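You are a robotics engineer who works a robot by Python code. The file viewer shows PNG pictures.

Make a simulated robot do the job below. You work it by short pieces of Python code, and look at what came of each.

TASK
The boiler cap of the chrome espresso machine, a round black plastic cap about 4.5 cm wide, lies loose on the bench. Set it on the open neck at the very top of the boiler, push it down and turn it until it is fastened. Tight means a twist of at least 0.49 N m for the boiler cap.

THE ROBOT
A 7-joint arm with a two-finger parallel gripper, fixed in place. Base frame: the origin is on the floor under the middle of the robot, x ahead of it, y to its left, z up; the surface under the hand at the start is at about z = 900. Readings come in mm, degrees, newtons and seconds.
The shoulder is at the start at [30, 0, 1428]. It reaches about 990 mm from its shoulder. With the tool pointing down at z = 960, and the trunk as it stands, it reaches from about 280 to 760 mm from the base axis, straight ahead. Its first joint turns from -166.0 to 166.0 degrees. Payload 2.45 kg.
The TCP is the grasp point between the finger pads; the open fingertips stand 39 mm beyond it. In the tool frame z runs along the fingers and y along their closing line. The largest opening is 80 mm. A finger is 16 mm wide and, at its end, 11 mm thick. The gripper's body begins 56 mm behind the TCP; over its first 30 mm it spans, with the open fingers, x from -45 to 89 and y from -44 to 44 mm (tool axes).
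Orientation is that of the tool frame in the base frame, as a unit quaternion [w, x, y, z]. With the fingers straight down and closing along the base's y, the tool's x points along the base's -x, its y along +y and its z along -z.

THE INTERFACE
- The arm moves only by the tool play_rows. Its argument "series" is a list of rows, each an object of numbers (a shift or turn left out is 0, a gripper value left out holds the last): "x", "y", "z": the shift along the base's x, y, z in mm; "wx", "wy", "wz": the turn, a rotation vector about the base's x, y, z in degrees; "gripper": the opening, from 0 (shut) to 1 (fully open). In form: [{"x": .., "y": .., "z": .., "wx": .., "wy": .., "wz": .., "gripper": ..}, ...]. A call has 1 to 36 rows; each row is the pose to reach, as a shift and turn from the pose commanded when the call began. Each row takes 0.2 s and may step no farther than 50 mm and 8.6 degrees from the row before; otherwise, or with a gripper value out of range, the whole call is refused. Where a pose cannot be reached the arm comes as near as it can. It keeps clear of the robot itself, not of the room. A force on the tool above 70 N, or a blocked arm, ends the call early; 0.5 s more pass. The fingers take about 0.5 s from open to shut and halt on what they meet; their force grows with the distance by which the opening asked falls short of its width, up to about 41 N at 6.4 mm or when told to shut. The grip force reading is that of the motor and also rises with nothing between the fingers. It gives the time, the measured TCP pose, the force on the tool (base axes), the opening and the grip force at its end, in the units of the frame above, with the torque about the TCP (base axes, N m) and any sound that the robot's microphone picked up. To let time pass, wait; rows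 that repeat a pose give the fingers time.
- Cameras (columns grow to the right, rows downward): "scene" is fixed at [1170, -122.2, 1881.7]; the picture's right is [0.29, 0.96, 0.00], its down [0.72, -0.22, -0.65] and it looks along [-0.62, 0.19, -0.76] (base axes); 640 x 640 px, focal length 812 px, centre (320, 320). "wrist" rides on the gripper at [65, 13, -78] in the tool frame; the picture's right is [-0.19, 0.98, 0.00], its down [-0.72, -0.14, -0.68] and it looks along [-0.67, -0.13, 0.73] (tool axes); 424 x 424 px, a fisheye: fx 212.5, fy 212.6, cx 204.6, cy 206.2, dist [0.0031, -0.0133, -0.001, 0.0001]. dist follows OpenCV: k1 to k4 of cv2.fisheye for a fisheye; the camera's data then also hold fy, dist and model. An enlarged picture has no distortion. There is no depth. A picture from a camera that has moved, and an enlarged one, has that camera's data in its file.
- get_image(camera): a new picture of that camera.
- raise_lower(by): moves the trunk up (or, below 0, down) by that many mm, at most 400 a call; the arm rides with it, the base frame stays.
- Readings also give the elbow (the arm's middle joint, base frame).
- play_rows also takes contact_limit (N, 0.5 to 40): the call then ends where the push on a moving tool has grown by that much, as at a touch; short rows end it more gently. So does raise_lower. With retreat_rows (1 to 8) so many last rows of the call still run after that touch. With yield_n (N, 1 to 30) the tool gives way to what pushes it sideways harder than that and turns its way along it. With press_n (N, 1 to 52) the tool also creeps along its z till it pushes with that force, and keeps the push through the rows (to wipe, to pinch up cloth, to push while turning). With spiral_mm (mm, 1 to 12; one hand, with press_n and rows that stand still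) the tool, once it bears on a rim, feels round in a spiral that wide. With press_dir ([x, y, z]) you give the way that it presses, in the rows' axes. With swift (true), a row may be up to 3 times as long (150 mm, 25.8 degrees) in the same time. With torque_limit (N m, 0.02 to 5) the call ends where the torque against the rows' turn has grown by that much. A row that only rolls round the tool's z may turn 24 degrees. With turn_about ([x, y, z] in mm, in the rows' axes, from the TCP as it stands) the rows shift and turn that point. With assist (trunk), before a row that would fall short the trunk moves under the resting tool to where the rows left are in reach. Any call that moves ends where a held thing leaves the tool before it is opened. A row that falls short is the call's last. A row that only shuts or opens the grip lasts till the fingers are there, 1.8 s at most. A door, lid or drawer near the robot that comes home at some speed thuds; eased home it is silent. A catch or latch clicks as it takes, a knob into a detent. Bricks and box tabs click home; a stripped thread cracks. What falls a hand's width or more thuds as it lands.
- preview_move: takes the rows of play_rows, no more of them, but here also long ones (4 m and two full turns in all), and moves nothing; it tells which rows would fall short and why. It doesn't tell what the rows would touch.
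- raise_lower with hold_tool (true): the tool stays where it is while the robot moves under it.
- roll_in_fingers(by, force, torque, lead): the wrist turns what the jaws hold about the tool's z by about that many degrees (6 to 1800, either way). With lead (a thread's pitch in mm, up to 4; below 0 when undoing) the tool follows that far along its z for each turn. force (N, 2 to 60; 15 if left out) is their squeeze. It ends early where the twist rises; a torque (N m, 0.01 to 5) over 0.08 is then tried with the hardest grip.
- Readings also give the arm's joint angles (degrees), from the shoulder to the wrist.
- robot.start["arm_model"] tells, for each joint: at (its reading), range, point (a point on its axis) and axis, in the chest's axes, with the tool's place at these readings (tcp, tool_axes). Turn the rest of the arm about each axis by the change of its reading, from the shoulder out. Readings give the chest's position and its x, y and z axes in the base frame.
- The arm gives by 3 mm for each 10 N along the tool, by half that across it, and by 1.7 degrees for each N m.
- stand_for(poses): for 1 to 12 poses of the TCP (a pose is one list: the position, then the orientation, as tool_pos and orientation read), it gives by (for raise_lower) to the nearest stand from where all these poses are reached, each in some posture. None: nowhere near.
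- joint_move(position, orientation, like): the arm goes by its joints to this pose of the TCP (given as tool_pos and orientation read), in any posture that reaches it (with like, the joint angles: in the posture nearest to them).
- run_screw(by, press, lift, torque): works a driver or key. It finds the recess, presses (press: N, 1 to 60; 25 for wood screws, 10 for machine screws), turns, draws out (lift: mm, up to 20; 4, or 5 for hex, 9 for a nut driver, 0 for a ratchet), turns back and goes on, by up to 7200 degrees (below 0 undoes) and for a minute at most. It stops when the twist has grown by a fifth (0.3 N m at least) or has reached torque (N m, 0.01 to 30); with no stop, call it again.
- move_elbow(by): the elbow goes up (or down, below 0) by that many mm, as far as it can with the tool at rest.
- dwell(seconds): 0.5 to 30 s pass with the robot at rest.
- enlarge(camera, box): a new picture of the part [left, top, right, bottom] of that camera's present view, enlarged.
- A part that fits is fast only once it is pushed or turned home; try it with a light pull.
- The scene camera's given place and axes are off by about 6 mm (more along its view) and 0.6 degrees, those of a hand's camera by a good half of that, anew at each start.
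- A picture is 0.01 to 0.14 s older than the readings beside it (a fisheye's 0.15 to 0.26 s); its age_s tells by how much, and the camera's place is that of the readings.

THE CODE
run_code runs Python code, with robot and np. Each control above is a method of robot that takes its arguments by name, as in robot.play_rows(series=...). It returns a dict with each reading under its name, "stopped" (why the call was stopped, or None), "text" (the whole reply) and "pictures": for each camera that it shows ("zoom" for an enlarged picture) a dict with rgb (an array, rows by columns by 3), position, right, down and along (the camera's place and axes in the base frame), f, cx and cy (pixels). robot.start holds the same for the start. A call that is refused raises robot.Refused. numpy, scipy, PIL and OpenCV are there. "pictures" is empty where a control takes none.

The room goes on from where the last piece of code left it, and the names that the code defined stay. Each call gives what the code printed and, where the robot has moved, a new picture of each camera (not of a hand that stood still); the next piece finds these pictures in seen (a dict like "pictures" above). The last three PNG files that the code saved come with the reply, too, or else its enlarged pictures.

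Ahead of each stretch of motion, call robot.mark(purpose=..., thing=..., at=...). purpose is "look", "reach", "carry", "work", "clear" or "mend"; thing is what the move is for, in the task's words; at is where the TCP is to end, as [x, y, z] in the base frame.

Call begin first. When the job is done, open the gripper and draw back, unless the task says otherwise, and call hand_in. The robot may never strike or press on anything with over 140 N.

Request:
begin()

```text
The code runs in /workdir/runs/start0.
clock: 0.0
tool_pos: [587.0, 66.3, 1505.5]
orientation: [0.0, 0.0, 1.0, 0.001]
wrist_force: [-0.4, 0.3, -0.7]
torque: [-0.04, 0.03, 0.02]
gripper_width: 80.1
grasp_force: 0.0
joint angles: [-6.5, 22.6, 0.3, 85.4, -0.1, 72.0, 6.8]
elbow: [221.3, 22.0, 1786.2]
trunk travel left (down, up): [-456.0, 84.0]
chest position: [1.0, 0.9, 1427.0]
chest axes: [[1.0, 0.0002, -0.0003], [-0.0002, 1.0, 0.0], [0.0003, 0.0, 1.0]]
at 0 s; pictures: scene, wrist
```

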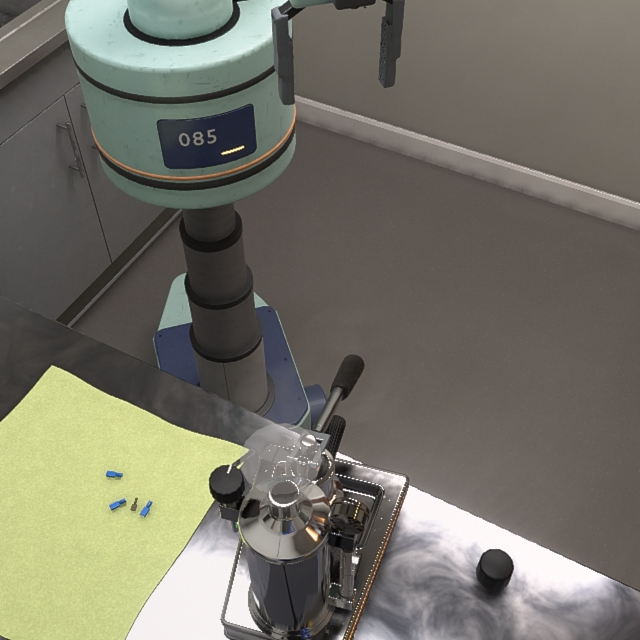

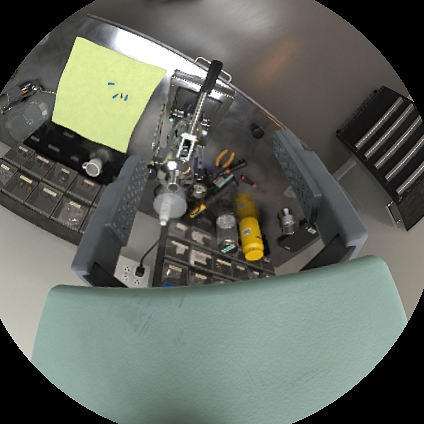

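```python
from PIL import Image
s=robot.start
print({k:v for k,v in s.items() if k not in('pictures','text')})
for c,p in s['pictures'].items(): print(c,{k:v for k,v in p.items() if k!='rgb'})
Z={}
def zoom(name,cam,box):
    r=robot.enlarge(camera=cam,box=box); p=r['pictures']['zoom']; Z[name]=p
    Image.fromarray(p['rgb']).save(name+'.png'); print(name,p['rgb'].shape,{k:v for k,v in p.items() if k!='rgb'})
    return p
zoom('cap_s','scene',[440,515,550,625]);zoom('neck_s','scene',[230,440,340,550]);zoom('mach_s','scene',[150,330,460,640]);
```

```text
{'stopped': None, 'clock': 0.0, 'tool_pos': [587.0, 66.3, 1505.5], 'orientation': [0.0, 0.0, 1.0, 0.001], 'wrist_force': [-0.4, 0.3, -0.7], 'torque': [-0.04, 0.03, 0.02], 'gripper_width': 80.1, 'grasp_force': 0.0, 'joint angles': [-6.5, 22.6, 0.3, 85.4, -0.1, 72.0, 6.8], 'elbow': [221.3, 22.0, 1786.2], 'trunk travel left (down, up)': [-456.0, 84.0], 'chest position': [1.0, 0.9, 1427.0], 'chest axes': [[1.0, 0.0002, -0.0003], [-0.0002, 1.0, 0.0], [0.0003, 0.0, 1.0]], 'arm_model': {'at': [-6.49, 22.56, 0.31, 85.41, -0.14, 72.01, 6.81], 'range': [[-164.0, 164.0], [-84.0, 118.0], [-147.0, 147.0], [2.0, 147.0], [-164.0, 164.0], [-115.0, 115.0], [-172.0, 172.0]], 'point': [[29.6, -0.1, -172.8], [29.5, -0.1, 0.3], [75.9, 5.2, 112.7], [220.3, 21.8, 359.7], [345.6, 36.7, 360.4], [586.1, 65.5, 281.9], [586.1, 65.5, 211.9]], 'axis': [[0.0003, 0.0, -1.0], [-0.1131, 0.9936, 0.0], [0.3809, 0.0433, 0.9236], [-0.118, 0.993, 0.0021], [0.9446, 0.1129, -0.3083], [-0.1188, 0.9929, -0.0003], [0.0005, -0.0002, -1.0]], 'slides': [False, False, False, False, False, False, False], 'tcp': [586.2, 65.4, 78.3], 'tool_axes': [[-1.0, -0.0001, -0.0005], [-0.0001, 1.0, -0.0002], [0.0005, -0.0002, -1.0]]}}
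scene {'position': array([1170. , -122.2, 1881.7]), 'right': array([0.2926, 0.9562, 0.    ]), 'down': array([ 0.7242, -0.2216, -0.653 ]), 'along': array([-0.6244,  0.191 , -0.7574]), 'f': 812.1, 'cx': 320.0, 'cy': 320.0, 'age_s': 0.039}
wrist {'position': array([ 521.6,   78.3, 1582.2]), 'right': array([1.913e-01, 9.815e-01, 8.000e-04]), 'down': array([ 0.7191, -0.1406,  0.6805]), 'along': array([ 0.6681, -0.1296, -0.7327]), 'f': 212.5, 'cx': 204.6, 'cy': 206.2, 'fy': 212.6, 'dist': array([ 0.0031, -0.0133, -0.001 ,  0.0001]), 'model': 'fisheye', 'age_s': 0.164}
cap_s (640, 640, 3) {'position': array([1170. , -122.2, 1881.7]), 'right': array([0.2926, 0.9562, 0.    ]), 'down': array([ 0.7242, -0.2216, -0.653 ]), 'along': array([-0.6244,  0.191 , -0.7574]), 'f': 4724.7, 'cx': -698.2, 'cy': -1134.5, 'age_s': 0.039}
neck_s (640, 640, 3) {'position': array([1170. , -122.2, 1881.7]), 'right': array([0.2926, 0.9562, 0.    ]), 'down': array([ 0.7242, -0.2216, -0.653 ]), 'along': array([-0.6244,  0.191 , -0.7574]), 'f': 4724.7, 'cx': 523.6, 'cy': -698.2, 'age_s': 0.039}
mach_s (640, 640, 3) {'position': array([1170. , -122.2, 1881.7]), 'right': array([0.2926, 0.9562, 0.    ]), 'down': array([ 0.7242, -0.2216, -0.653 ]), 'along': array([-0.6244,  0.191 , -0.7574]), 'f': 1676.5, 'cx': 351.0, 'cy': -20.6, 'age_s': 0.039}
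at 0 s; pictures: cap_s.png, neck_s.png, mach_s.png
```

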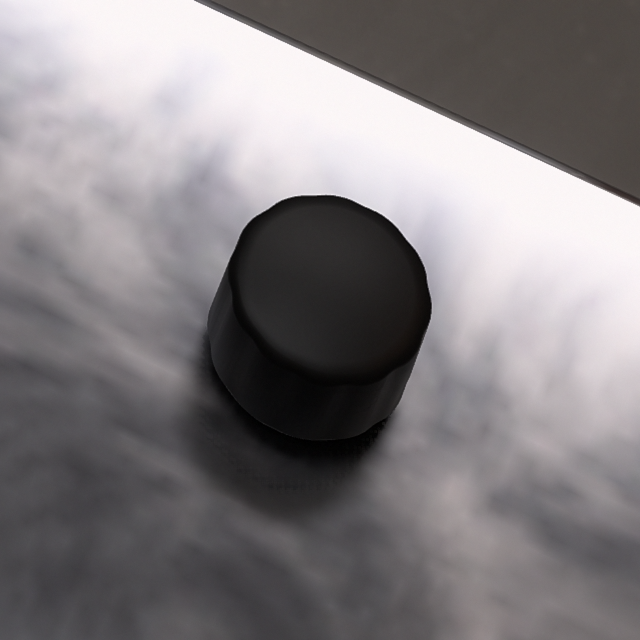

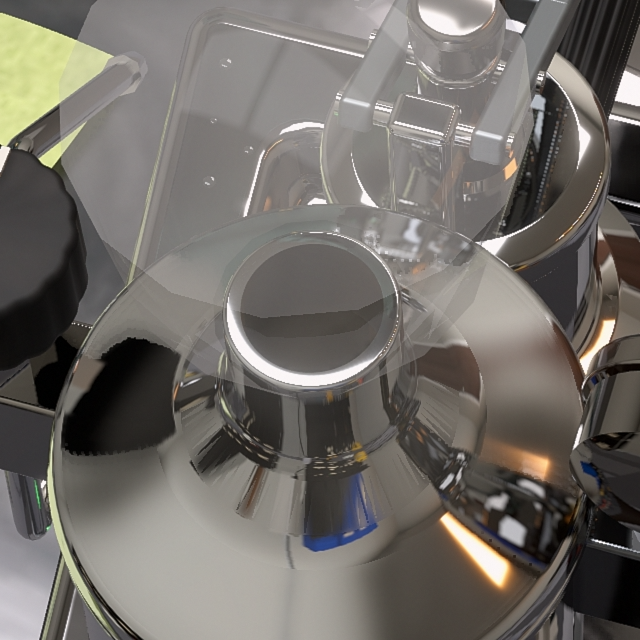

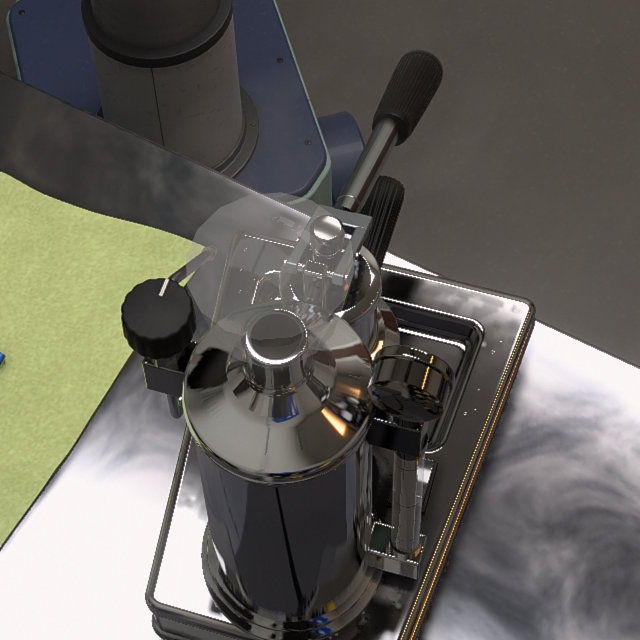

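```python
zoom('mach_w','wrist',[120,50,280,240]);zoom('neck_w','wrist',[135,150,210,230]);zoom('cap_w','wrist',[225,100,290,165]);
```

```text
mach_w (424, 424, 3) {'position': array([ 521.6,   78.3, 1582.2]), 'right': array([1.913e-01, 9.815e-01, 8.000e-04]), 'down': array([ 0.7191, -0.1406,  0.6805]), 'along': array([ 0.6681, -0.1296, -0.7327]), 'f': 368.7, 'cx': 224.0, 'cy': 361.3, 'age_s': 0.164}
neck_w (424, 424, 3) {'position': array([ 521.6,   78.3, 1582.2]), 'right': array([1.913e-01, 9.815e-01, 8.000e-04]), 'down': array([ 0.7191, -0.1406,  0.6805]), 'along': array([ 0.6681, -0.1296, -0.7327]), 'f': 1066.8, 'cx': 383.7, 'cy': 299.6, 'age_s': 0.164}
cap_w (424, 424, 3) {'position': array([ 521.6,   78.3, 1582.2]), 'right': array([1.913e-01, 9.815e-01, 8.000e-04]), 'down': array([ 0.7191, -0.1406,  0.6805]), 'along': array([ 0.6681, -0.1296, -0.7327]), 'f': 1099.1, 'cx': -99.1, 'cy': 639.9, 'age_s': 0.164}
at 0 s; pictures: mach_w.png, neck_w.png, cap_w.png
```

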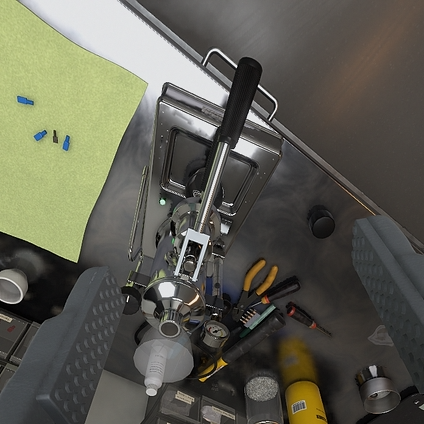

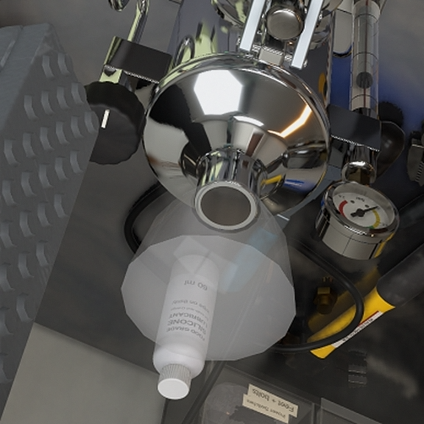

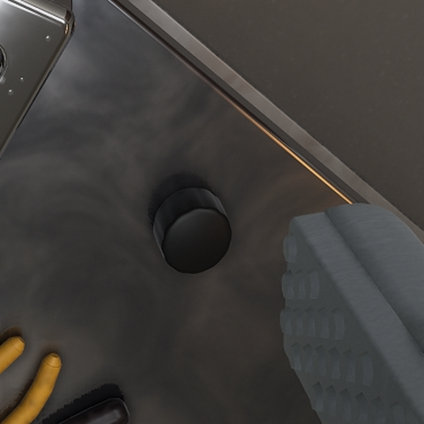

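```python
def ray(p,u,v):
    d=p['along']+p['right']*(u-p['cx'])/p['f']+p['down']*(v-p['cy'])/p.get('fy',p['f'])
    return np.array(p['position'],float),d/np.linalg.norm(d)
def tri(*rs):
    A=np.zeros((3,3));b=np.zeros(3)
    for o,d in rs:
        M=np.eye(3)-np.outer(d,d);A+=M;b+=M@o
    x=np.linalg.solve(A,b)
    return x,[np.linalg.norm(np.cross(x-o,d)) for o,d in rs]
def onz(r,z):
    o,d=r;return o+d*(z-o[2])/d[2]
def proj(p,X):
    q=np.asarray(X,float)-p['position'];w=q@p['along']
    return np.stack([p['cx']+p['f']*(q@p['right'])/w,p['cy']+p['f']*(q@p['down'])/w],-1)
print('neck',tri(ray(Z['neck_s'],311,310),ray(Z['neck_w'],226,206)))
print('cap',tri(ray(Z['cap_s'],330,288),ray(Z['cap_w'],197,240)))
print('cone',tri(ray(Z['mach_s'],277,268),ray(Z['neck_w'],209,297)))
r=robot.dwell(seconds=1.5)
zoom('neck_w2','wrist',[135,150,210,230]);zoom('cone_s','scene',[230,410,340,520]);
```

```text
neck (array([ 801.33572411,  -47.0830039 , 1198.44701027]), [np.float64(1.712797490159754), np.float64(1.7127974901596763)])
cap (array([827.67926071, 205.75024924, 929.58101238]), [np.float64(3.6226634809843996), np.float64(3.622663480984361)])
cone (array([ 801.80468923,  -46.0611989 , 1259.1266127 ]), [np.float64(3.294002609012021), np.float64(3.2940026090120162)])
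neck_w2 (424, 424, 3) {'position': array([ 521.6,   78.3, 1582.2]), 'right': array([1.913e-01, 9.815e-01, 8.000e-04]), 'down': array([ 0.719 , -0.1406,  0.6805]), 'along': array([ 0.6681, -0.1297, -0.7327]), 'f': 1066.8, 'cx': 383.7, 'cy': 299.6, 'age_s': 0.165}
cone_s (640, 640, 3) {'position': array([1170. , -122.2, 1881.7]), 'right': array([0.2926, 0.9562, 0.    ]), 'down': array([ 0.7242, -0.2216, -0.653 ]), 'along': array([-0.6244,  0.191 , -0.7574]), 'f': 4724.7, 'cx': 523.6, 'cy': -523.6, 'age_s': 0.04}
at 2 s; pictures: scene, wrist, neck_w2.png, cone_s.png
```

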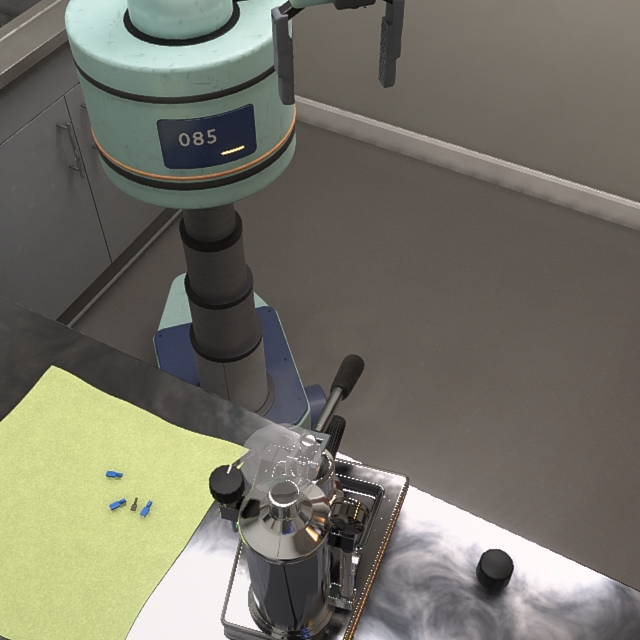

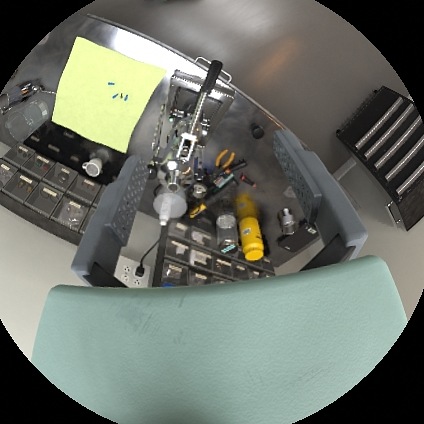

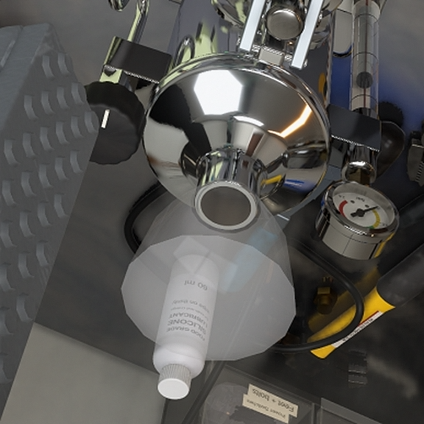

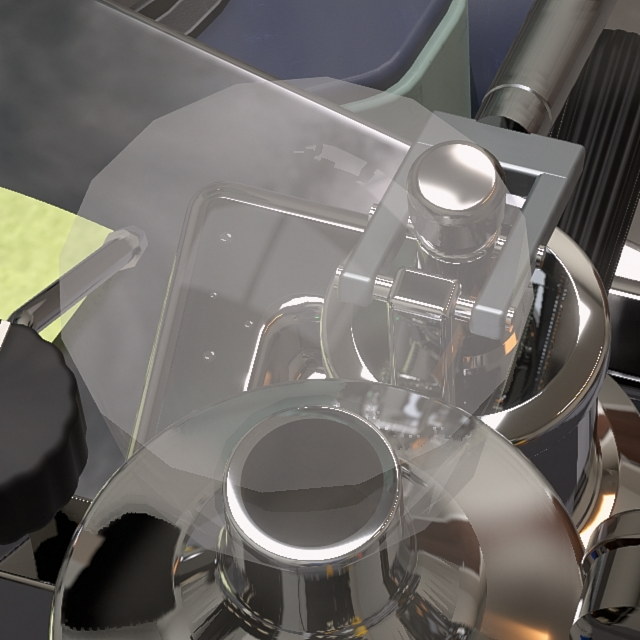

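```python
for n,a,b,c in [('lever',(420,70),'mach_w',(248,65)),('gauge',(412,375),'neck_w',(359,208)),('knob',(157,310),'neck_w',(103,128)),('nut',(327,232),'neck_w',(284,25))]:
    print(n,tri(ray(Z['mach_s'],*a),ray(Z[b],*c)))
from scipy.spatial.transform import Rotation as Rot
R0=np.diag([-1.,1,-1])
def quat(R):
    q=Rot.from_matrix(R).as_quat();return [q[3],q[0],q[1],q[2]]
def Rq(q): return Rot.from_quat([q[1],q[2],q[3],q[0]]).as_matrix()
def Ryaw(a): return Rot.from_euler('z',a,degrees=True).as_matrix()@R0
print(robot.stand_for(poses=[[828,206,945]+quat(R0),[828,206,1050]+quat(R0),[801,-47,1230]+quat(R0),[801,-47,1300]+quat(R0)]))
print(robot.stand_for(poses=[[828,206,945]+quat(R0)]))
print(robot.stand_for(poses=[[801,-47,1220]+quat(R0),[801,-47,1300]+quat(R0)]))
zoom('fing_s','scene',[260,0,420,160]);zoom('all_w','wrist',[60,80,380,320]);
```

```text
lever (array([ 565.88007859,  102.73686037, 1047.9202881 ]), [np.float64(4.894257983588238), np.float64(4.894257983588274)])
gauge (array([ 828.41295382,    9.165394  , 1179.89400705]), [np.float64(2.2994978983333865), np.float64(2.299497898333392)])
knob (array([ 761.43865816,  -94.48528352, 1180.44643432]), [np.float64(1.4239037484849304), np.float64(1.423903748484931)])
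nut (array([ 735.17661802,   -4.17586716, 1166.66651882]), [np.float64(2.3615013053899223), np.float64(2.3615013053899614)])
{'stopped': None, 'text': 'by: None', 'by': None, 'pictures': {}}
{'stopped': None, 'text': 'by: None', 'by': None, 'pictures': {}}
{'stopped': None, 'text': 'by: None', 'by': None, 'pictures': {}}
fing_s (640, 640, 3) {'position': array([1170. , -122.2, 1881.7]), 'right': array([0.2926, 0.9562, 0.    ]), 'down': array([ 0.7242, -0.2216, -0.653 ]), 'along': array([-0.6244,  0.191 , -0.7574]), 'f': 3248.2, 'cx': 240.0, 'cy': 1280.0, 'age_s': 0.04}
all_w (424, 424, 3) {'position': array([ 521.6,   78.3, 1582.2]), 'right': array([1.913e-01, 9.815e-01, 8.000e-04]), 'down': array([ 0.719 , -0.1406,  0.6805]), 'along': array([ 0.6681, -0.1297, -0.7327]), 'f': 182.8, 'cx': 176.8, 'cy': 224.1, 'age_s': 0.165}
at 2 s; pictures: scene, wrist, fing_s.png, all_w.png
```

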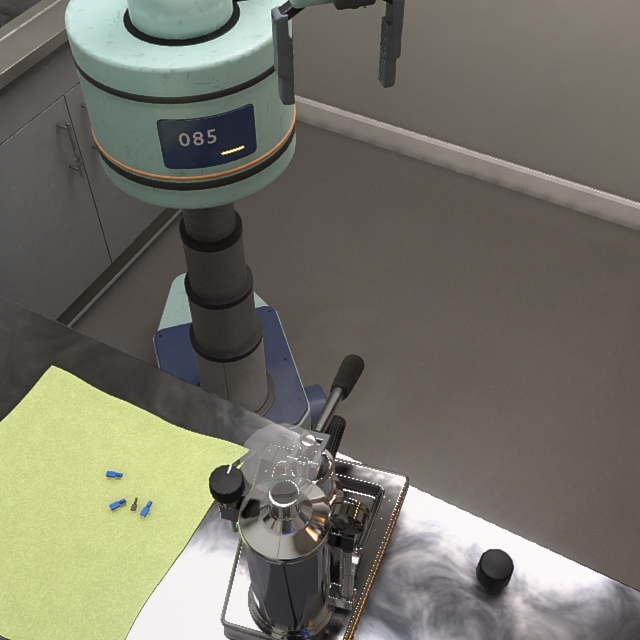

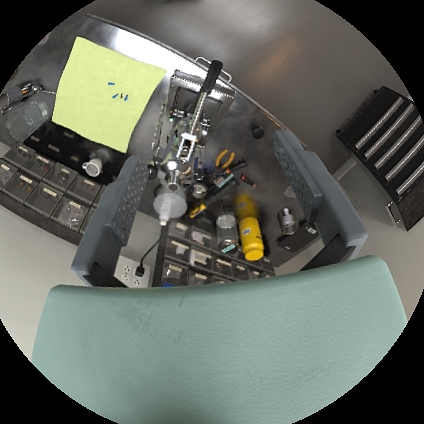

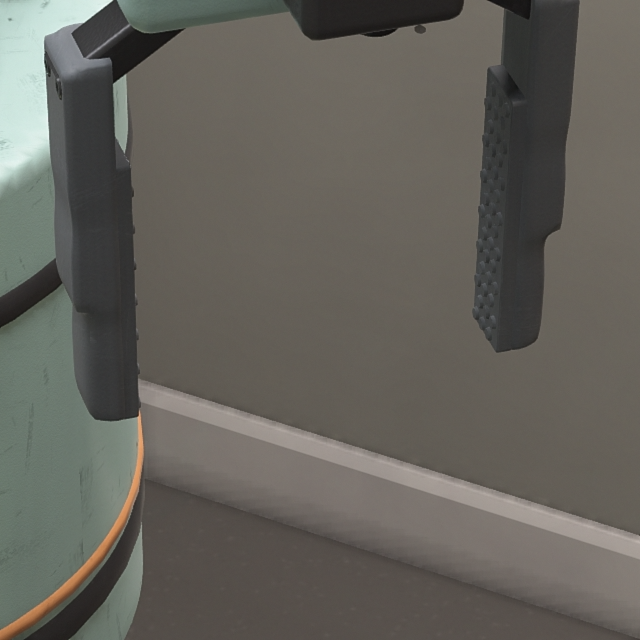

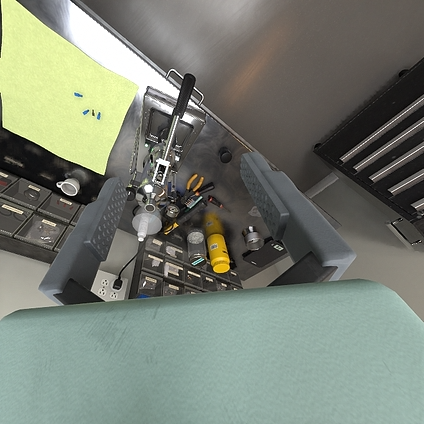

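```python
def Rt(yaw,tilt,roll=0):
    # tilt>0: fingers point outward
    return Rot.from_euler('z',yaw,degrees=True).as_matrix()@Rot.from_euler('y',-tilt,degrees=True).as_matrix()@R0@Rot.from_euler('z',roll,degrees=True).as_matrix()
print(Rt(0,20)[:,2])
for x in [770,780,785,790,795,800,805]:
    print(x,[ (t,robot.stand_for(poses=[[x,-47,1228]+quat(Rt(-3,t))])['by']) for t in (0,2,4,8)])
for t in (10,15,20,25,30,40):
    print('cap',t,robot.stand_for(poses=[[828-25*np.sin(np.radians(t)),206,945]+quat(Rt(14,t))])['text'])
print(robot.preview_move(series=[dict(x=214,y=-113,z=-277)])['text'])
```

```text
[ 0.34202014  0.         -0.93969262]
770 [(0, 0.0), (2, 0.0), (4, 0.0), (8, 0.0)]
780 [(0, None), (2, 0.0), (4, 0.0), (8, 0.0)]
785 [(0, None), (2, None), (4, 0.0), (8, 0.0)]
790 [(0, None), (2, None), (4, None), (8, 0.0)]
795 [(0, None), (2, None), (4, None), (8, 0.0)]
800 [(0, None), (2, None), (4, None), (8, 0.0)]
805 [(0, None), (2, None), (4, None), (8, None)]
cap 10 by: None
cap 15 by: None
cap 20 by: None
cap 25 by: -300.0
cap 30 by: -300.0
cap 40 by: -300.0
every row is in reach
at 2 s; pictures: scene, wrist
```

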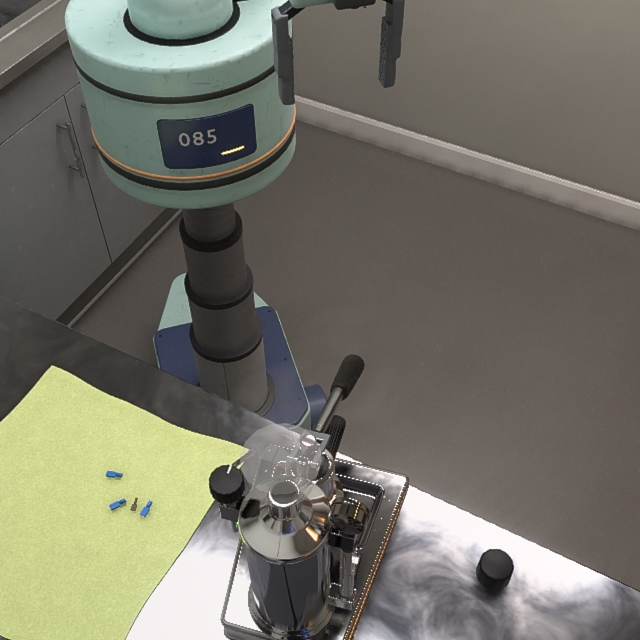

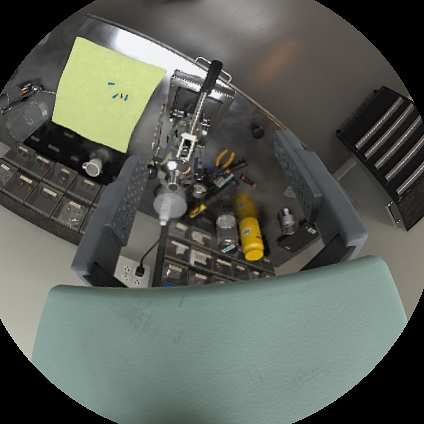

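```python
P=np.array(s['tool_pos']);Rc=Rq(s['orientation'])
def row(p,R,P0,Rs,g=None):
    d=np.asarray(p,float)-P0;w=Rot.from_matrix(R@Rs.T).as_rotvec(degrees=True)
    r=dict(x=float(d[0]),y=float(d[1]),z=float(d[2]),wx=float(w[0]),wy=float(w[1]),wz=float(w[2]))
    if g is not None:r['gripper']=float(g)
    return r
for z in (1228,1290):
  for x in [800,805,810,815,820,830]:
    print(x,z,robot.preview_move(series=[row([x,-47,z],R0,P,Rc)])['text'])
am=s['arm_model']
def fk(q,chest=np.array([1,0.9,1427.])):
    R=np.eye(3);t=np.zeros(3);pts=[]
    for i in range(7):
        a=np.array(am['axis'][i]);a/=np.linalg.norm(a);p=np.array(am['point'][i])
        pts.append(R@p+t+chest)
        Ri=Rot.from_rotvec(a*np.radians(q[i]-am['at'][i])).as_matrix()
        t=t+R@(p-Ri@p);R=R@Ri
    return R@np.array(am['tcp'])+t+chest,R@np.array(am['tool_axes']).T,np.array(pts)
for e in (2,5,10,12,15,20,25,30,35,40,50):
    p,R,pts=fk([0,80,0,e,0,100-e,0]);print(e,np.linalg.norm(pts[5]-pts[1]).round(1),p.round(0))
```

```text
800 1228 every row is in reach
805 1228 every row is in reach
810 1228 every row is in reach
815 1228 every row is in reach
820 1228 would fall short: row 1 (row 1: the arm is stretched; short by 9.0 mm and 0.0 degrees; no clear posture reaches the last pose from here; it does with the tool turned by [21.0, -21.0, 0.0] degrees about the base axes; with assist the robot looks for a place from which the rows are in reach)
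830 1228 would fall short: row 1 (row 1: the arm is stretched; short by 25.0 mm and 0.0 degrees; no clear posture reaches the last pose from here; it does with the tool turned by [0.0, -30.0, 0.0] degrees about the base axes; with assist the robot looks for a place from which the rows are in reach)
800 1290 every row is in reach
805 1290 every row is in reach
810 1290 every row is in reach
815 1290 would fall short: row 1 (row 1: the arm is stretched; short by 8.0 mm and 0.0 degrees; no clear posture reaches the last pose from here; it does with the tool turned by [21.0, -21.0, 0.0] degrees about the base axes; with assist the robot looks for a place from which the rows are in reach)
820 1290 would fall short: row 1 (row 1: the arm is stretched; short by 16.0 mm and 0.0 degrees; no clear posture reaches the last pose from here; it does with the tool turned by [21.0, -21.0, 0.0] degrees about the base axes; with assist the robot looks for a place from which the rows are in reach)
830 1290 would fall short: row 1 (row 1: the arm is stretched; short by 30.0 mm and 0.0 degrees; no clear posture reaches the last pose from here; it does with the tool turned by [0.0, -30.0, 0.0] degrees about the base axes; with assist the robot looks for a place from which the rows are in reach)
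2 781.3 [8.020e+02 1.000e+00 1.347e+03]
5 782.7 [8.060e+02 1.000e+00 1.327e+03]
10 783.9 [8.110e+02 1.000e+00 1.295e+03]
12 784.0 [8.120e+02 1.000e+00 1.282e+03]
15 783.7 [8.130e+02 1.000e+00 1.262e+03]
20 781.9 [8.120e+02 1.000e+00 1.229e+03]
25 778.7 [8.090e+02 1.000e+00 1.197e+03]
30 774.0 [8.020e+02 1.000e+00 1.164e+03]
35 767.8 [7.930e+02 1.000e+00 1.133e+03]
40 760.1 [7.810e+02 1.000e+00 1.102e+03]
50 740.5 [7.490e+02 1.000e+00 1.045e+03]
at 2 s; pictures: scene, wrist
```

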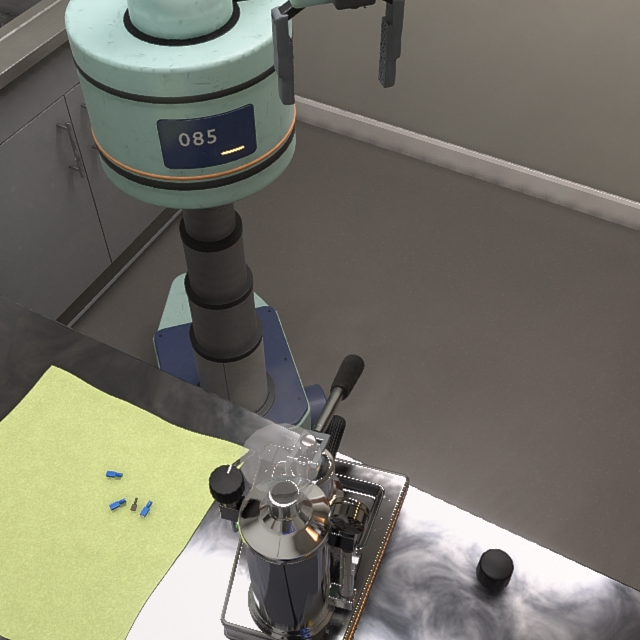

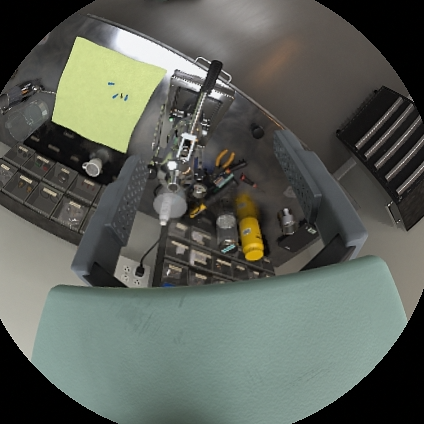

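```python
for sy in(-1,1):
    for sx in (-1,1):
        print(sy,sx,proj(Z['fing_s'],P+np.array([8*sx,40*sy,-39])).round(0))
zoom('lev_s','scene',[295,345,405,455]);zoom('lev_w','wrist',[175,50,245,120]);zoom('hand_w','wrist',[250,110,390,280]);
sp=s['pictures']['scene']
for uv in [(0,298),(640,588),(408,477),(345,640)]: print(onz(ray(sp,*uv),900))
```

```text
-1 -1 [ 99. 414.]
-1 1 [119. 455.]
1 -1 [444. 353.]
1 1 [468. 393.]
lev_s (640, 640, 3) {'position': array([1170. , -122.2, 1881.7]), 'right': array([0.2926, 0.9562, 0.    ]), 'down': array([ 0.7242, -0.2216, -0.653 ]), 'along': array([-0.6244,  0.191 , -0.7574]), 'f': 4724.7, 'cx': 145.5, 'cy': -145.5, 'age_s': 0.04}
lev_w (424, 424, 3) {'position': array([ 521.6,   78.3, 1582.2]), 'right': array([1.913e-01, 9.815e-01, 8.000e-04]), 'down': array([ 0.719 , -0.1406,  0.6805]), 'along': array([ 0.6681, -0.1297, -0.7327]), 'f': 860.1, 'cx': 184.0, 'cy': 793.2, 'age_s': 0.165}
hand_w (424, 424, 3) {'position': array([ 521.6,   78.3, 1582.2]), 'right': array([1.913e-01, 9.815e-01, 8.000e-04]), 'down': array([ 0.719 , -0.1406,  0.6805]), 'along': array([ 0.6681, -0.1297, -0.7327]), 'f': 347.3, 'cx': -62.6, 'cy': 245.3, 'age_s': 0.165}
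[ 162.28158567 -360.79084171  900.        ]
[897.44397079 376.92769866 900.        ]
[667.07820655 157.51325493 900.        ]
[850.7071341    6.58647915 900.        ]
at 2 s; pictures: lev_s.png, lev_w.png, hand_w.png
```

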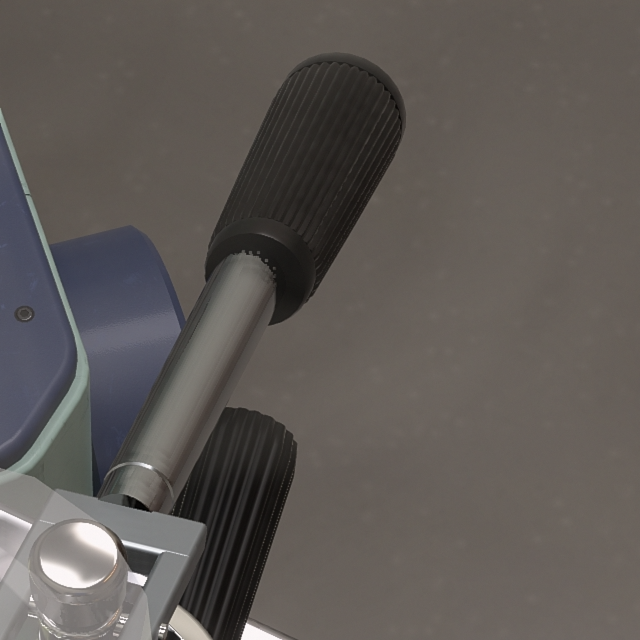

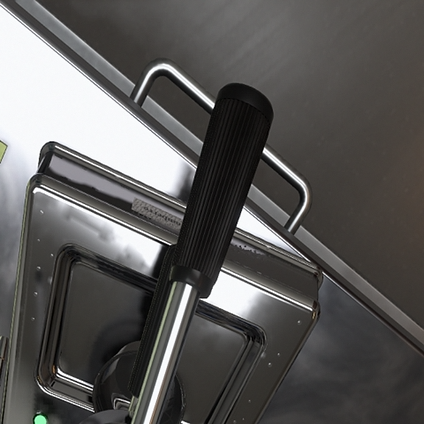

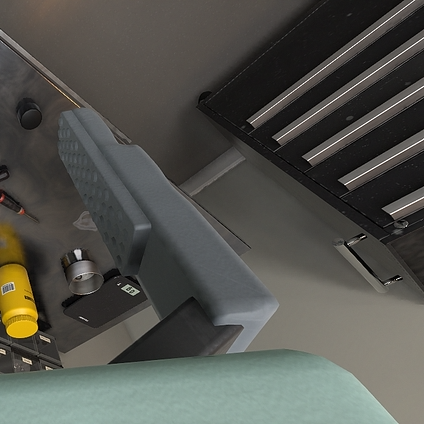

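```python
def rays_c(p,u,v):
    o,d=ray(p,u,v);return o-5.5*p['right']+8.8*p['down'],d
print('neck',tri(rays_c(Z['neck_s'],311,310),ray(Z['neck_w'],226,206)))
print('cap',tri(rays_c(Z['cap_s'],330,288),ray(Z['cap_w'],197,240)))
print('lever end',tri(rays_c(Z['lev_s'],348,112),ray(Z['lev_w'],245,108)))
print('lever grip',tri(rays_c(Z['lev_s'],257,277),ray(Z['lev_w'],190,287)))
def smooth(t): return t*t*(3-2*t)
def path(P0,Rs,pts,R1,n,g0=None,g1=None):
    # Bezier through control pts, eased
    from math import comb
    C=[np.asarray(P0,float)]+[np.asarray(p,float) for p in pts];m=len(C)-1
    w=Rot.from_matrix(R1@Rs.T).as_rotvec();rows=[]
    for i in range(1,n+1):
        t=smooth(i/n)
        p=sum(comb(m,k)*t**k*(1-t)**(m-k)*C[k] for k in range(m+1))
        rows.append(row(p,Rot.from_rotvec(w*t).as_matrix()@Rs,C[0],Rs,g1))
    return rows
Rg=Rt(14,17)
rows=path(P,Rc,[[740,170,1420],[805,200,1262]],Rg,14,g1=0.8)
print(robot.preview_move(series=rows)['text'])
for tcp,ch in (([805,200,1262],1427),([805,200,1032],1197),([825,202,952],1197)):
    w=np.array(tcp)-203.6*Rg[:,2];print(w,np.hypot(np.hypot(*w[:2])-30.5,w[2]-ch))
```

```text
neck (array([ 806.07682795,  -51.86115983, 1191.01658788]), [np.float64(0.6892744101648208), np.float64(0.6892744101647742)])
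cap (array([831.22644012, 203.92366025, 919.5448877 ]), [np.float64(0.11852136802951385), np.float64(0.11852136802948922)])
lever end (array([ 568.60966395,  101.91676329, 1036.66190449]), [np.float64(1.45566308928861), np.float64(1.4556630892885583)])
lever grip (array([ 631.93308649,   60.59367905, 1074.88112173]), [np.float64(0.2599225969632059), np.float64(0.25992259696323694)])
every row is in reach
[ 747.24132363  185.59914457 1456.70364831] 740.0422265229806
[ 747.24132363  185.59914457 1226.70364831] 740.0422265229806
[ 767.24132363  187.59914457 1146.70364831] 761.0073651411833
at 2 s; pictures: scene, wrist
```

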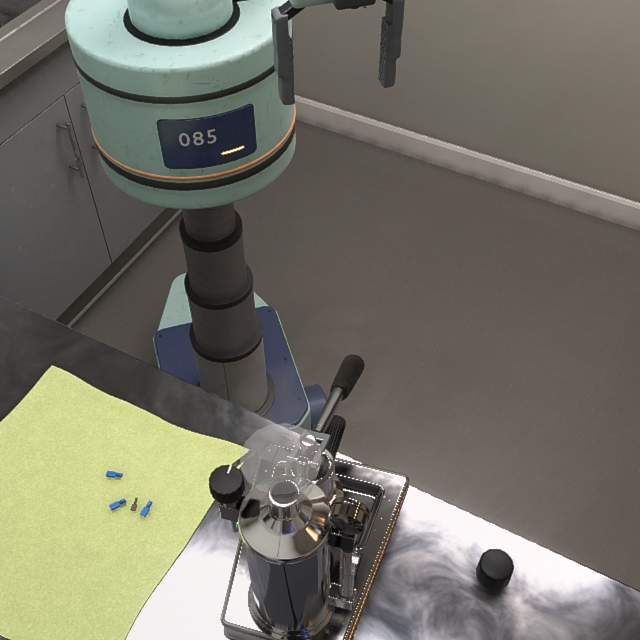

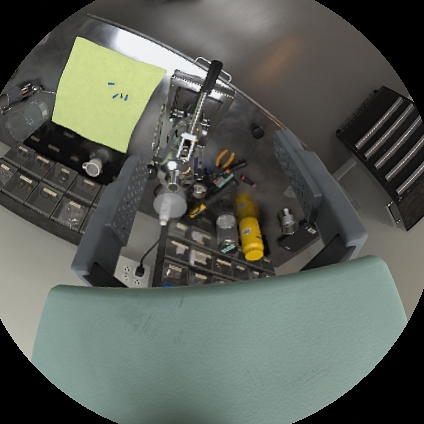

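```python
Rg=Rt(14,15)
LOG=[]
def show(r):
    global P,Rc,last
    last=r;P=np.array(r['tool_pos']);Rc=Rq(r['orientation']);LOG.append({k:v for k,v in r.items() if k!='pictures'});print(r['text'])
def zoom(name,cam,box):
    r=robot.enlarge(camera=cam,box=[int(round(b)) for b in box]); p=r['pictures']['zoom'];p['P']=P.copy();p['R']=Rc.copy(); Z[name]=p
    Image.fromarray(p['rgb']).save(name+'.png');return p
def wproj(p,X):
    q=np.asarray(X,float)-p['position'];x,y,z=q@p['right'],q@p['down'],q@p['along'];r=np.hypot(x,y);th=np.arctan2(r,z)
    k=p['dist'];td=th*(1+k[0]*th**2+k[1]*th**4+k[2]*th**6+k[3]*th**8)
    return np.array([p['cx']+p['f']*td*x/r,p['cy']+p['fy']*td*y/r])
robot.mark(purpose='reach',thing='boiler cap',at=[822,202,950])
CP=np.array([808,199,1250.]);CR=Rg
r=robot.play_rows(series=path(P,Rc,[[750,180,1420],CP],Rg,14,g1=0.78));show(r)
print(wproj(r['pictures']['wrist'],[806,-52,1191]),wproj(r['pictures']['wrist'],[831,204,920]))
```

```text
clock: 5.1
tool_pos: [807.0, 197.0, 1249.0]
orientation: [0.129, -0.12, 0.984, 0.017]
wrist_force: [-0.3, -0.7, 0.1]
torque: [0.02, -0.02, 0.03]
gripper_width: 62.3
grasp_force: 0.1
joint angles: [-12.9, 66.4, 3.4, 46.2, -3.8, 52.6, 1.9]
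elbow: [407.9, 89.1, 1557.5]
joints allow a turn about the tool's z of: [190.0, -190.0]
trunk travel left (down, up): [-456.0, 84.0]
chest position: [1.1, 0.9, 1427.0]
chest axes: [[1.0, 0.0002, -0.0004], [-0.0002, 1.0, -0.0001], [0.0004, 0.0001, 1.0]]
Traceback (most recent call last):
  File "code9", line 17, in <module>
    print(wproj(r['pictures']['wrist'],[806,-52,1191]),wproj(r['pictures']['wrist'],[831,204,920]))
                ~~~~~~~~~~~~~^^^^^^^^^
KeyError: 'wrist'
at 5 s; pictures: scene, wrist
```

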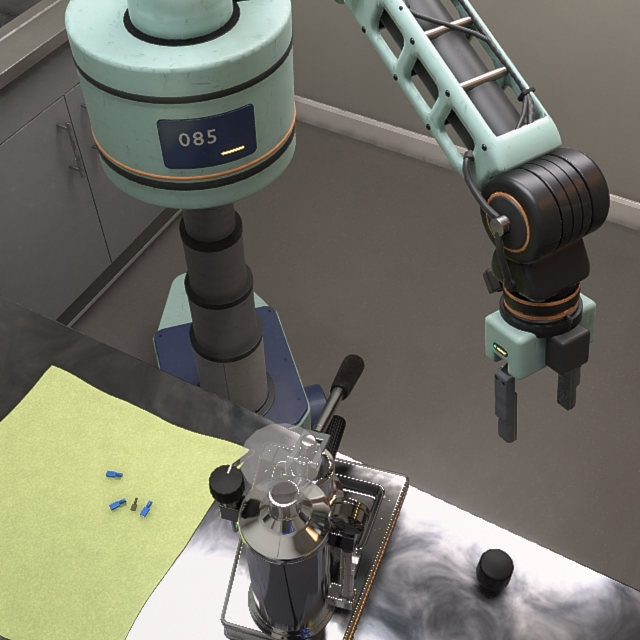

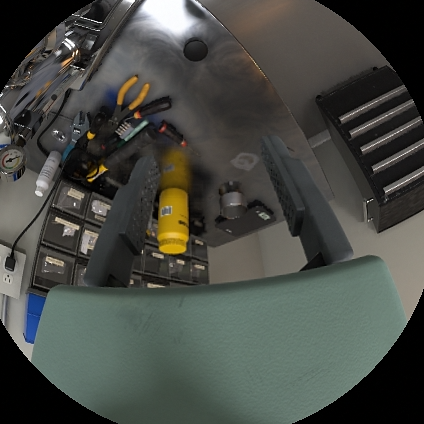

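```python
W1=seen['wrist']
zoom('cap_w1','wrist',[166,20,226,80]);zoom('fing_s1','scene',[480,345,590,455]);zoom('fing_w1','wrist',[120,100,310,260])
for sy in(-1,1):
    for sx in (-1,1):
        print(sy,sx,proj(Z['fing_s1'],P+Rc@np.array([8*sx,31.15*sy,39])).round(0),proj(Z['fing_w1'],P+Rc@np.array([8*sx,31.15*sy,39])).round(0))
print(proj(Z['cap_w1'],[831.2,203.9,919.5]))
```

```text
-1 -1 [178. 627.] [102. 212.]
-1 1 [113. 571.] [ 86. 171.]
1 -1 [467. 462.] [281. 181.]
1 1 [400. 410.] [280. 135.]
[225.97991245 250.69020038]
at 5 s; pictures: cap_w1.png, fing_s1.png, fing_w1.png
```

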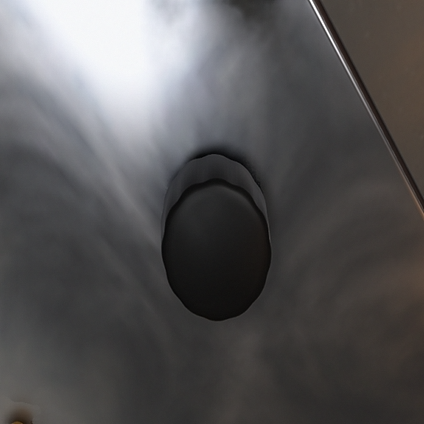

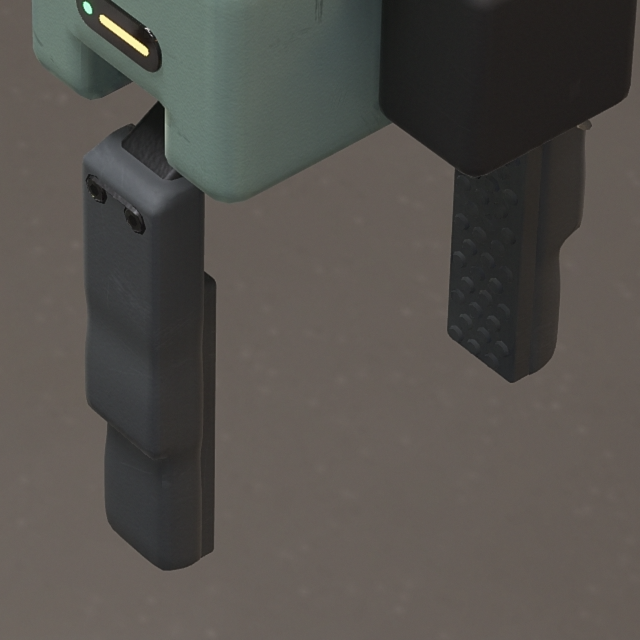

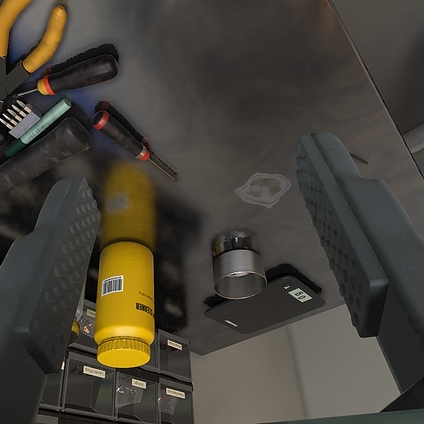

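```python
r=robot.raise_lower(by=-235);show(r)
W2=robot.get_image(camera='wrist')['pictures']['wrist']
c=wproj(W2,[831,202,912]);print(c)
zoom('cap_w2','wrist',[c[0]-50,c[1]-50,c[0]+50,c[1]+50]);zoom('cap_s2','scene',[440,470,570,600]);
```

```text
clock: 8.7
tool_pos: [806.2, 196.9, 1017.1]
orientation: [0.129, -0.12, 0.984, 0.017]
wrist_force: [-0.2, -0.8, 0.2]
torque: [0.0, 0.02, 0.01]
gripper_width: 62.3
grasp_force: 0.0
joint angles: [-13.0, 66.1, 3.3, 46.4, -3.7, 52.5, 1.9]
elbow: [408.5, 88.5, 1320.8]
trunk travel left (down, up): [-221.0, 319.0]
chest position: [-0.8, -0.1, 1193.2]
chest axes: [[1.0, 0.0002, -0.0004], [-0.0002, 1.0, 0.0], [0.0004, 0.0, 1.0]]
[201.87780665 116.09919063]
at 9 s; pictures: scene, wrist, cap_w2.png, cap_s2.png
```

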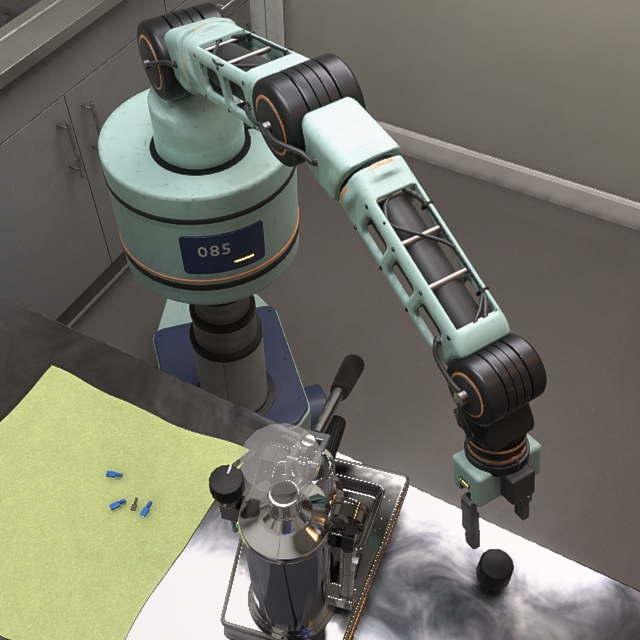

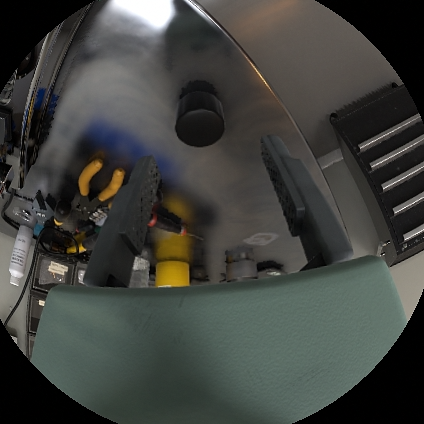

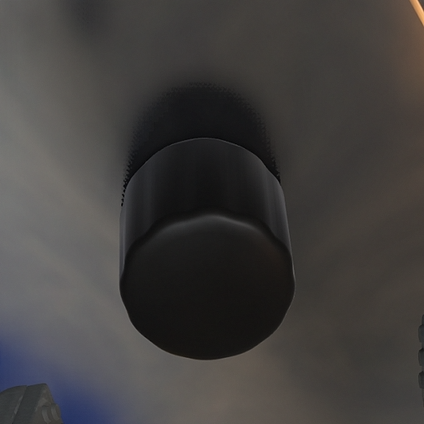

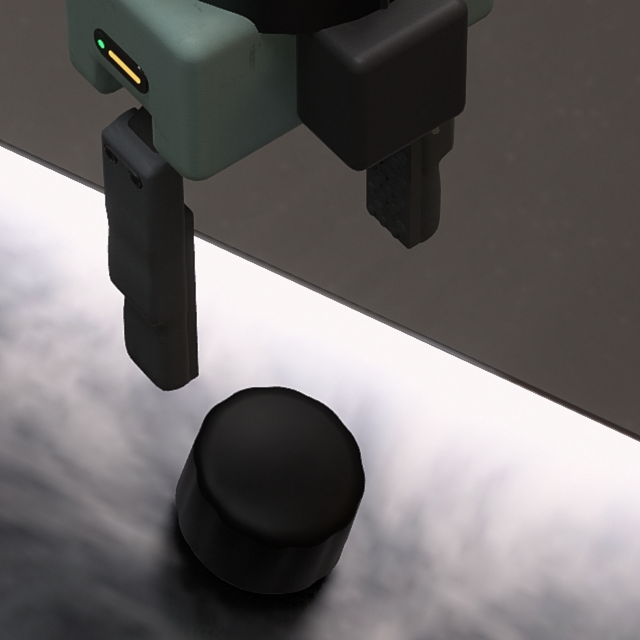

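```python
from scipy.optimize import least_squares
import cv2
for k,p in Z.items():
    if 'P' not in p: p['P']=np.array(s['tool_pos']);p['R']=Rq(s['orientation'])
def iswrist(p): return abs(p['position'][0]-1170)>1
def corr(p,c):
    q=dict(p)
    if iswrist(p):
        R=p['R'];dR=Rot.from_rotvec(R@np.radians(c[9:12])).as_matrix();q['position']=p['position']+R@c[6:9]
    else:
        dR=Rot.from_rotvec(np.radians(c[3:6])).as_matrix();q['position']=p['position']+c[0:3]
    for k in('right','down','along'):q[k]=dR@p[k]
    return q
def big(name,box,k=3,gam=0.55,out=None,pts=()):
    im=Z[name]['rgb'][box[1]:box[3],box[0]:box[2]]
    im=(255*(im/255.)**gam).astype(np.uint8);im=cv2.resize(im,None,fx=k,fy=k,interpolation=cv2.INTER_CUBIC)
    for u,v in pts: cv2.circle(im,(int(round((u-box[0])*k)),int(round((v-box[1])*k))),1,(255,0,0),-1)
    Image.fromarray(im).save((out or name+'_b')+'.png')
def circ_res(p,uvs,C,rad): return [np.hypot(*(onz(ray(p,*uv),C[2])-C)[:2])-rad for uv in uvs]
top={'cap_w2':[(120,285),(295,280),(207,360),(213,213),(150,341),(262,343),(160,225),(262,229),(130,318),(287,311)],
     'cap_w1':[(162,250),(271,250),(217,321),(216,179)],
     'cap_s':[(325,195),(431,305),(229,275),(335,385),(280,202),(380,212),(415,250),(245,232)],
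     'cap_w':[(197,273),(231,237),(162,243),(198,208)]}
bot={'cap_w2':[(203,138),(160,150),(247,150),(130,181),(276,178)],'cap_w1':[(213,154),(183,166),(245,167)],'cap_s':[(310,440),(250,419),(370,427),(215,370),(398,400)]}
neck={'neck_s':[(223,308),(402,310),(312,231),(310,392)],'neck_w':[(194,206),(258,207),(226,181),(226,232)]}
fing={'fing_s':(80.1,(139,416),(498,351)),'fing_s1':(62.3,(215,552),(513,384)),'cap_s2':(62.3,(199,376),(408,249))}
def res(x):
    c=x[:12];C=x[12:15];rad,h,rb=x[15:18];N=x[18:21];rn=x[21];dl,b,c0=x[22:25]
    o=list(c/np.array([4,4,5,.4,.4,.4,2.2,2.2,2.2,.22,.22,.22]))
    for k,v in top.items(): o+=[e/(0.5 if k!='cap_w' else 1) for e in circ_res(corr(Z[k],c),v,C,rad)]
    for k,v in bot.items(): o+=[e/0.5 for e in circ_res(corr(Z[k],c),v,C-[0,0,h],rb)]
    for k,v in neck.items(): o+=[e/0.6 for e in circ_res(corr(Z[k],c),v,N,rn)]
    for k,(w,a1,a2) in fing.items():
        p=corr(Z[k],c)
        for sy,a in((-1,a1),(1,a2)):
            o+=list((proj(p,p['P']+p['R']@np.array([-7.5,sy*(w/2+b),39+c0+(dl if w<70 else 0)]))-a)/4)
    p=corr(Z['fing_w1'],c)
    for sy,a in((-1,(85,177)),(1,(297,134))):
        o+=list((proj(p,p['P']+p['R']@np.array([7.5,sy*(31.15+b),39+c0+dl]))-a)/2)
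    o+=[dl/5,b/1,c0/1,(rb-rad)/0.5]
    return np.array(o)
x0=np.r_[np.zeros(12),831,202,920,22.5,27,22.5,806,-52,1191,15,0,0,0]
f=least_squares(res,x0);X=f.x;np.set_printoptions(suppress=True,precision=2,linewidth=150)
print(X);print(np.sqrt(np.diag(np.linalg.inv(f.jac.T@f.jac))));print(f.fun)
```

```text
[  -0.61   -3.04   -4.5    -0.26   -0.25    0.13   -1.53   -2.66    0.26    0.11   -0.55    0.    834.78  197.72  933.19   20.73   29.2    21.08
  808.1   -52.95 1199.11   14.51   -7.12    0.78   -0.34]
[2.7  2.2  1.66 0.09 0.15 0.19 0.59 0.41 1.35 0.07 0.07 0.11 0.66 0.39 1.65 0.13 0.97 0.31 0.7  0.65 1.6  0.22 1.42 0.29 0.93]
[-0.15 -0.76 -0.9  -0.64 -0.62  0.31 -0.7  -1.21  0.12  0.5  -2.48  0.02  0.37  0.26  0.01 -0.65 -0.65  0.16 -0.17 -0.81 -0.65 -0.84  0.1   0.45
  0.6   0.56 -0.07  0.11  0.46  0.42 -0.17  0.86 -0.01 -0.7  -0.52 -0.28  0.09 -0.03 -0.29 -0.21 -0.33  0.11  0.41  0.01  0.28  0.61 -0.63  1.08
 -0.66  0.25  0.08 -0.38 -0.34 -0.39 -0.38  0.14  0.09  0.64  0.62  0.22  0.05  0.02  0.01 -0.35  0.21 -0.15 -0.12 -0.39  0.28 -0.06 -0.07  0.31
 -1.01 -0.18  1.23 -1.42  0.78 -0.34  0.71]
at 9 s; pictures: none, as the robot has not moved
```

```python
zoom('hand_w2','wrist',[250,110,390,280])
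big('hand_w',[40,90,200,300],4);big('hand_w2',[0,90,160,300],4)
zoom('handl_w2','wrist',[75,140,195,290])
```

```text
at 9 s; pictures: hand_w_b.png, hand_w2_b.png, handl_w2.png
```

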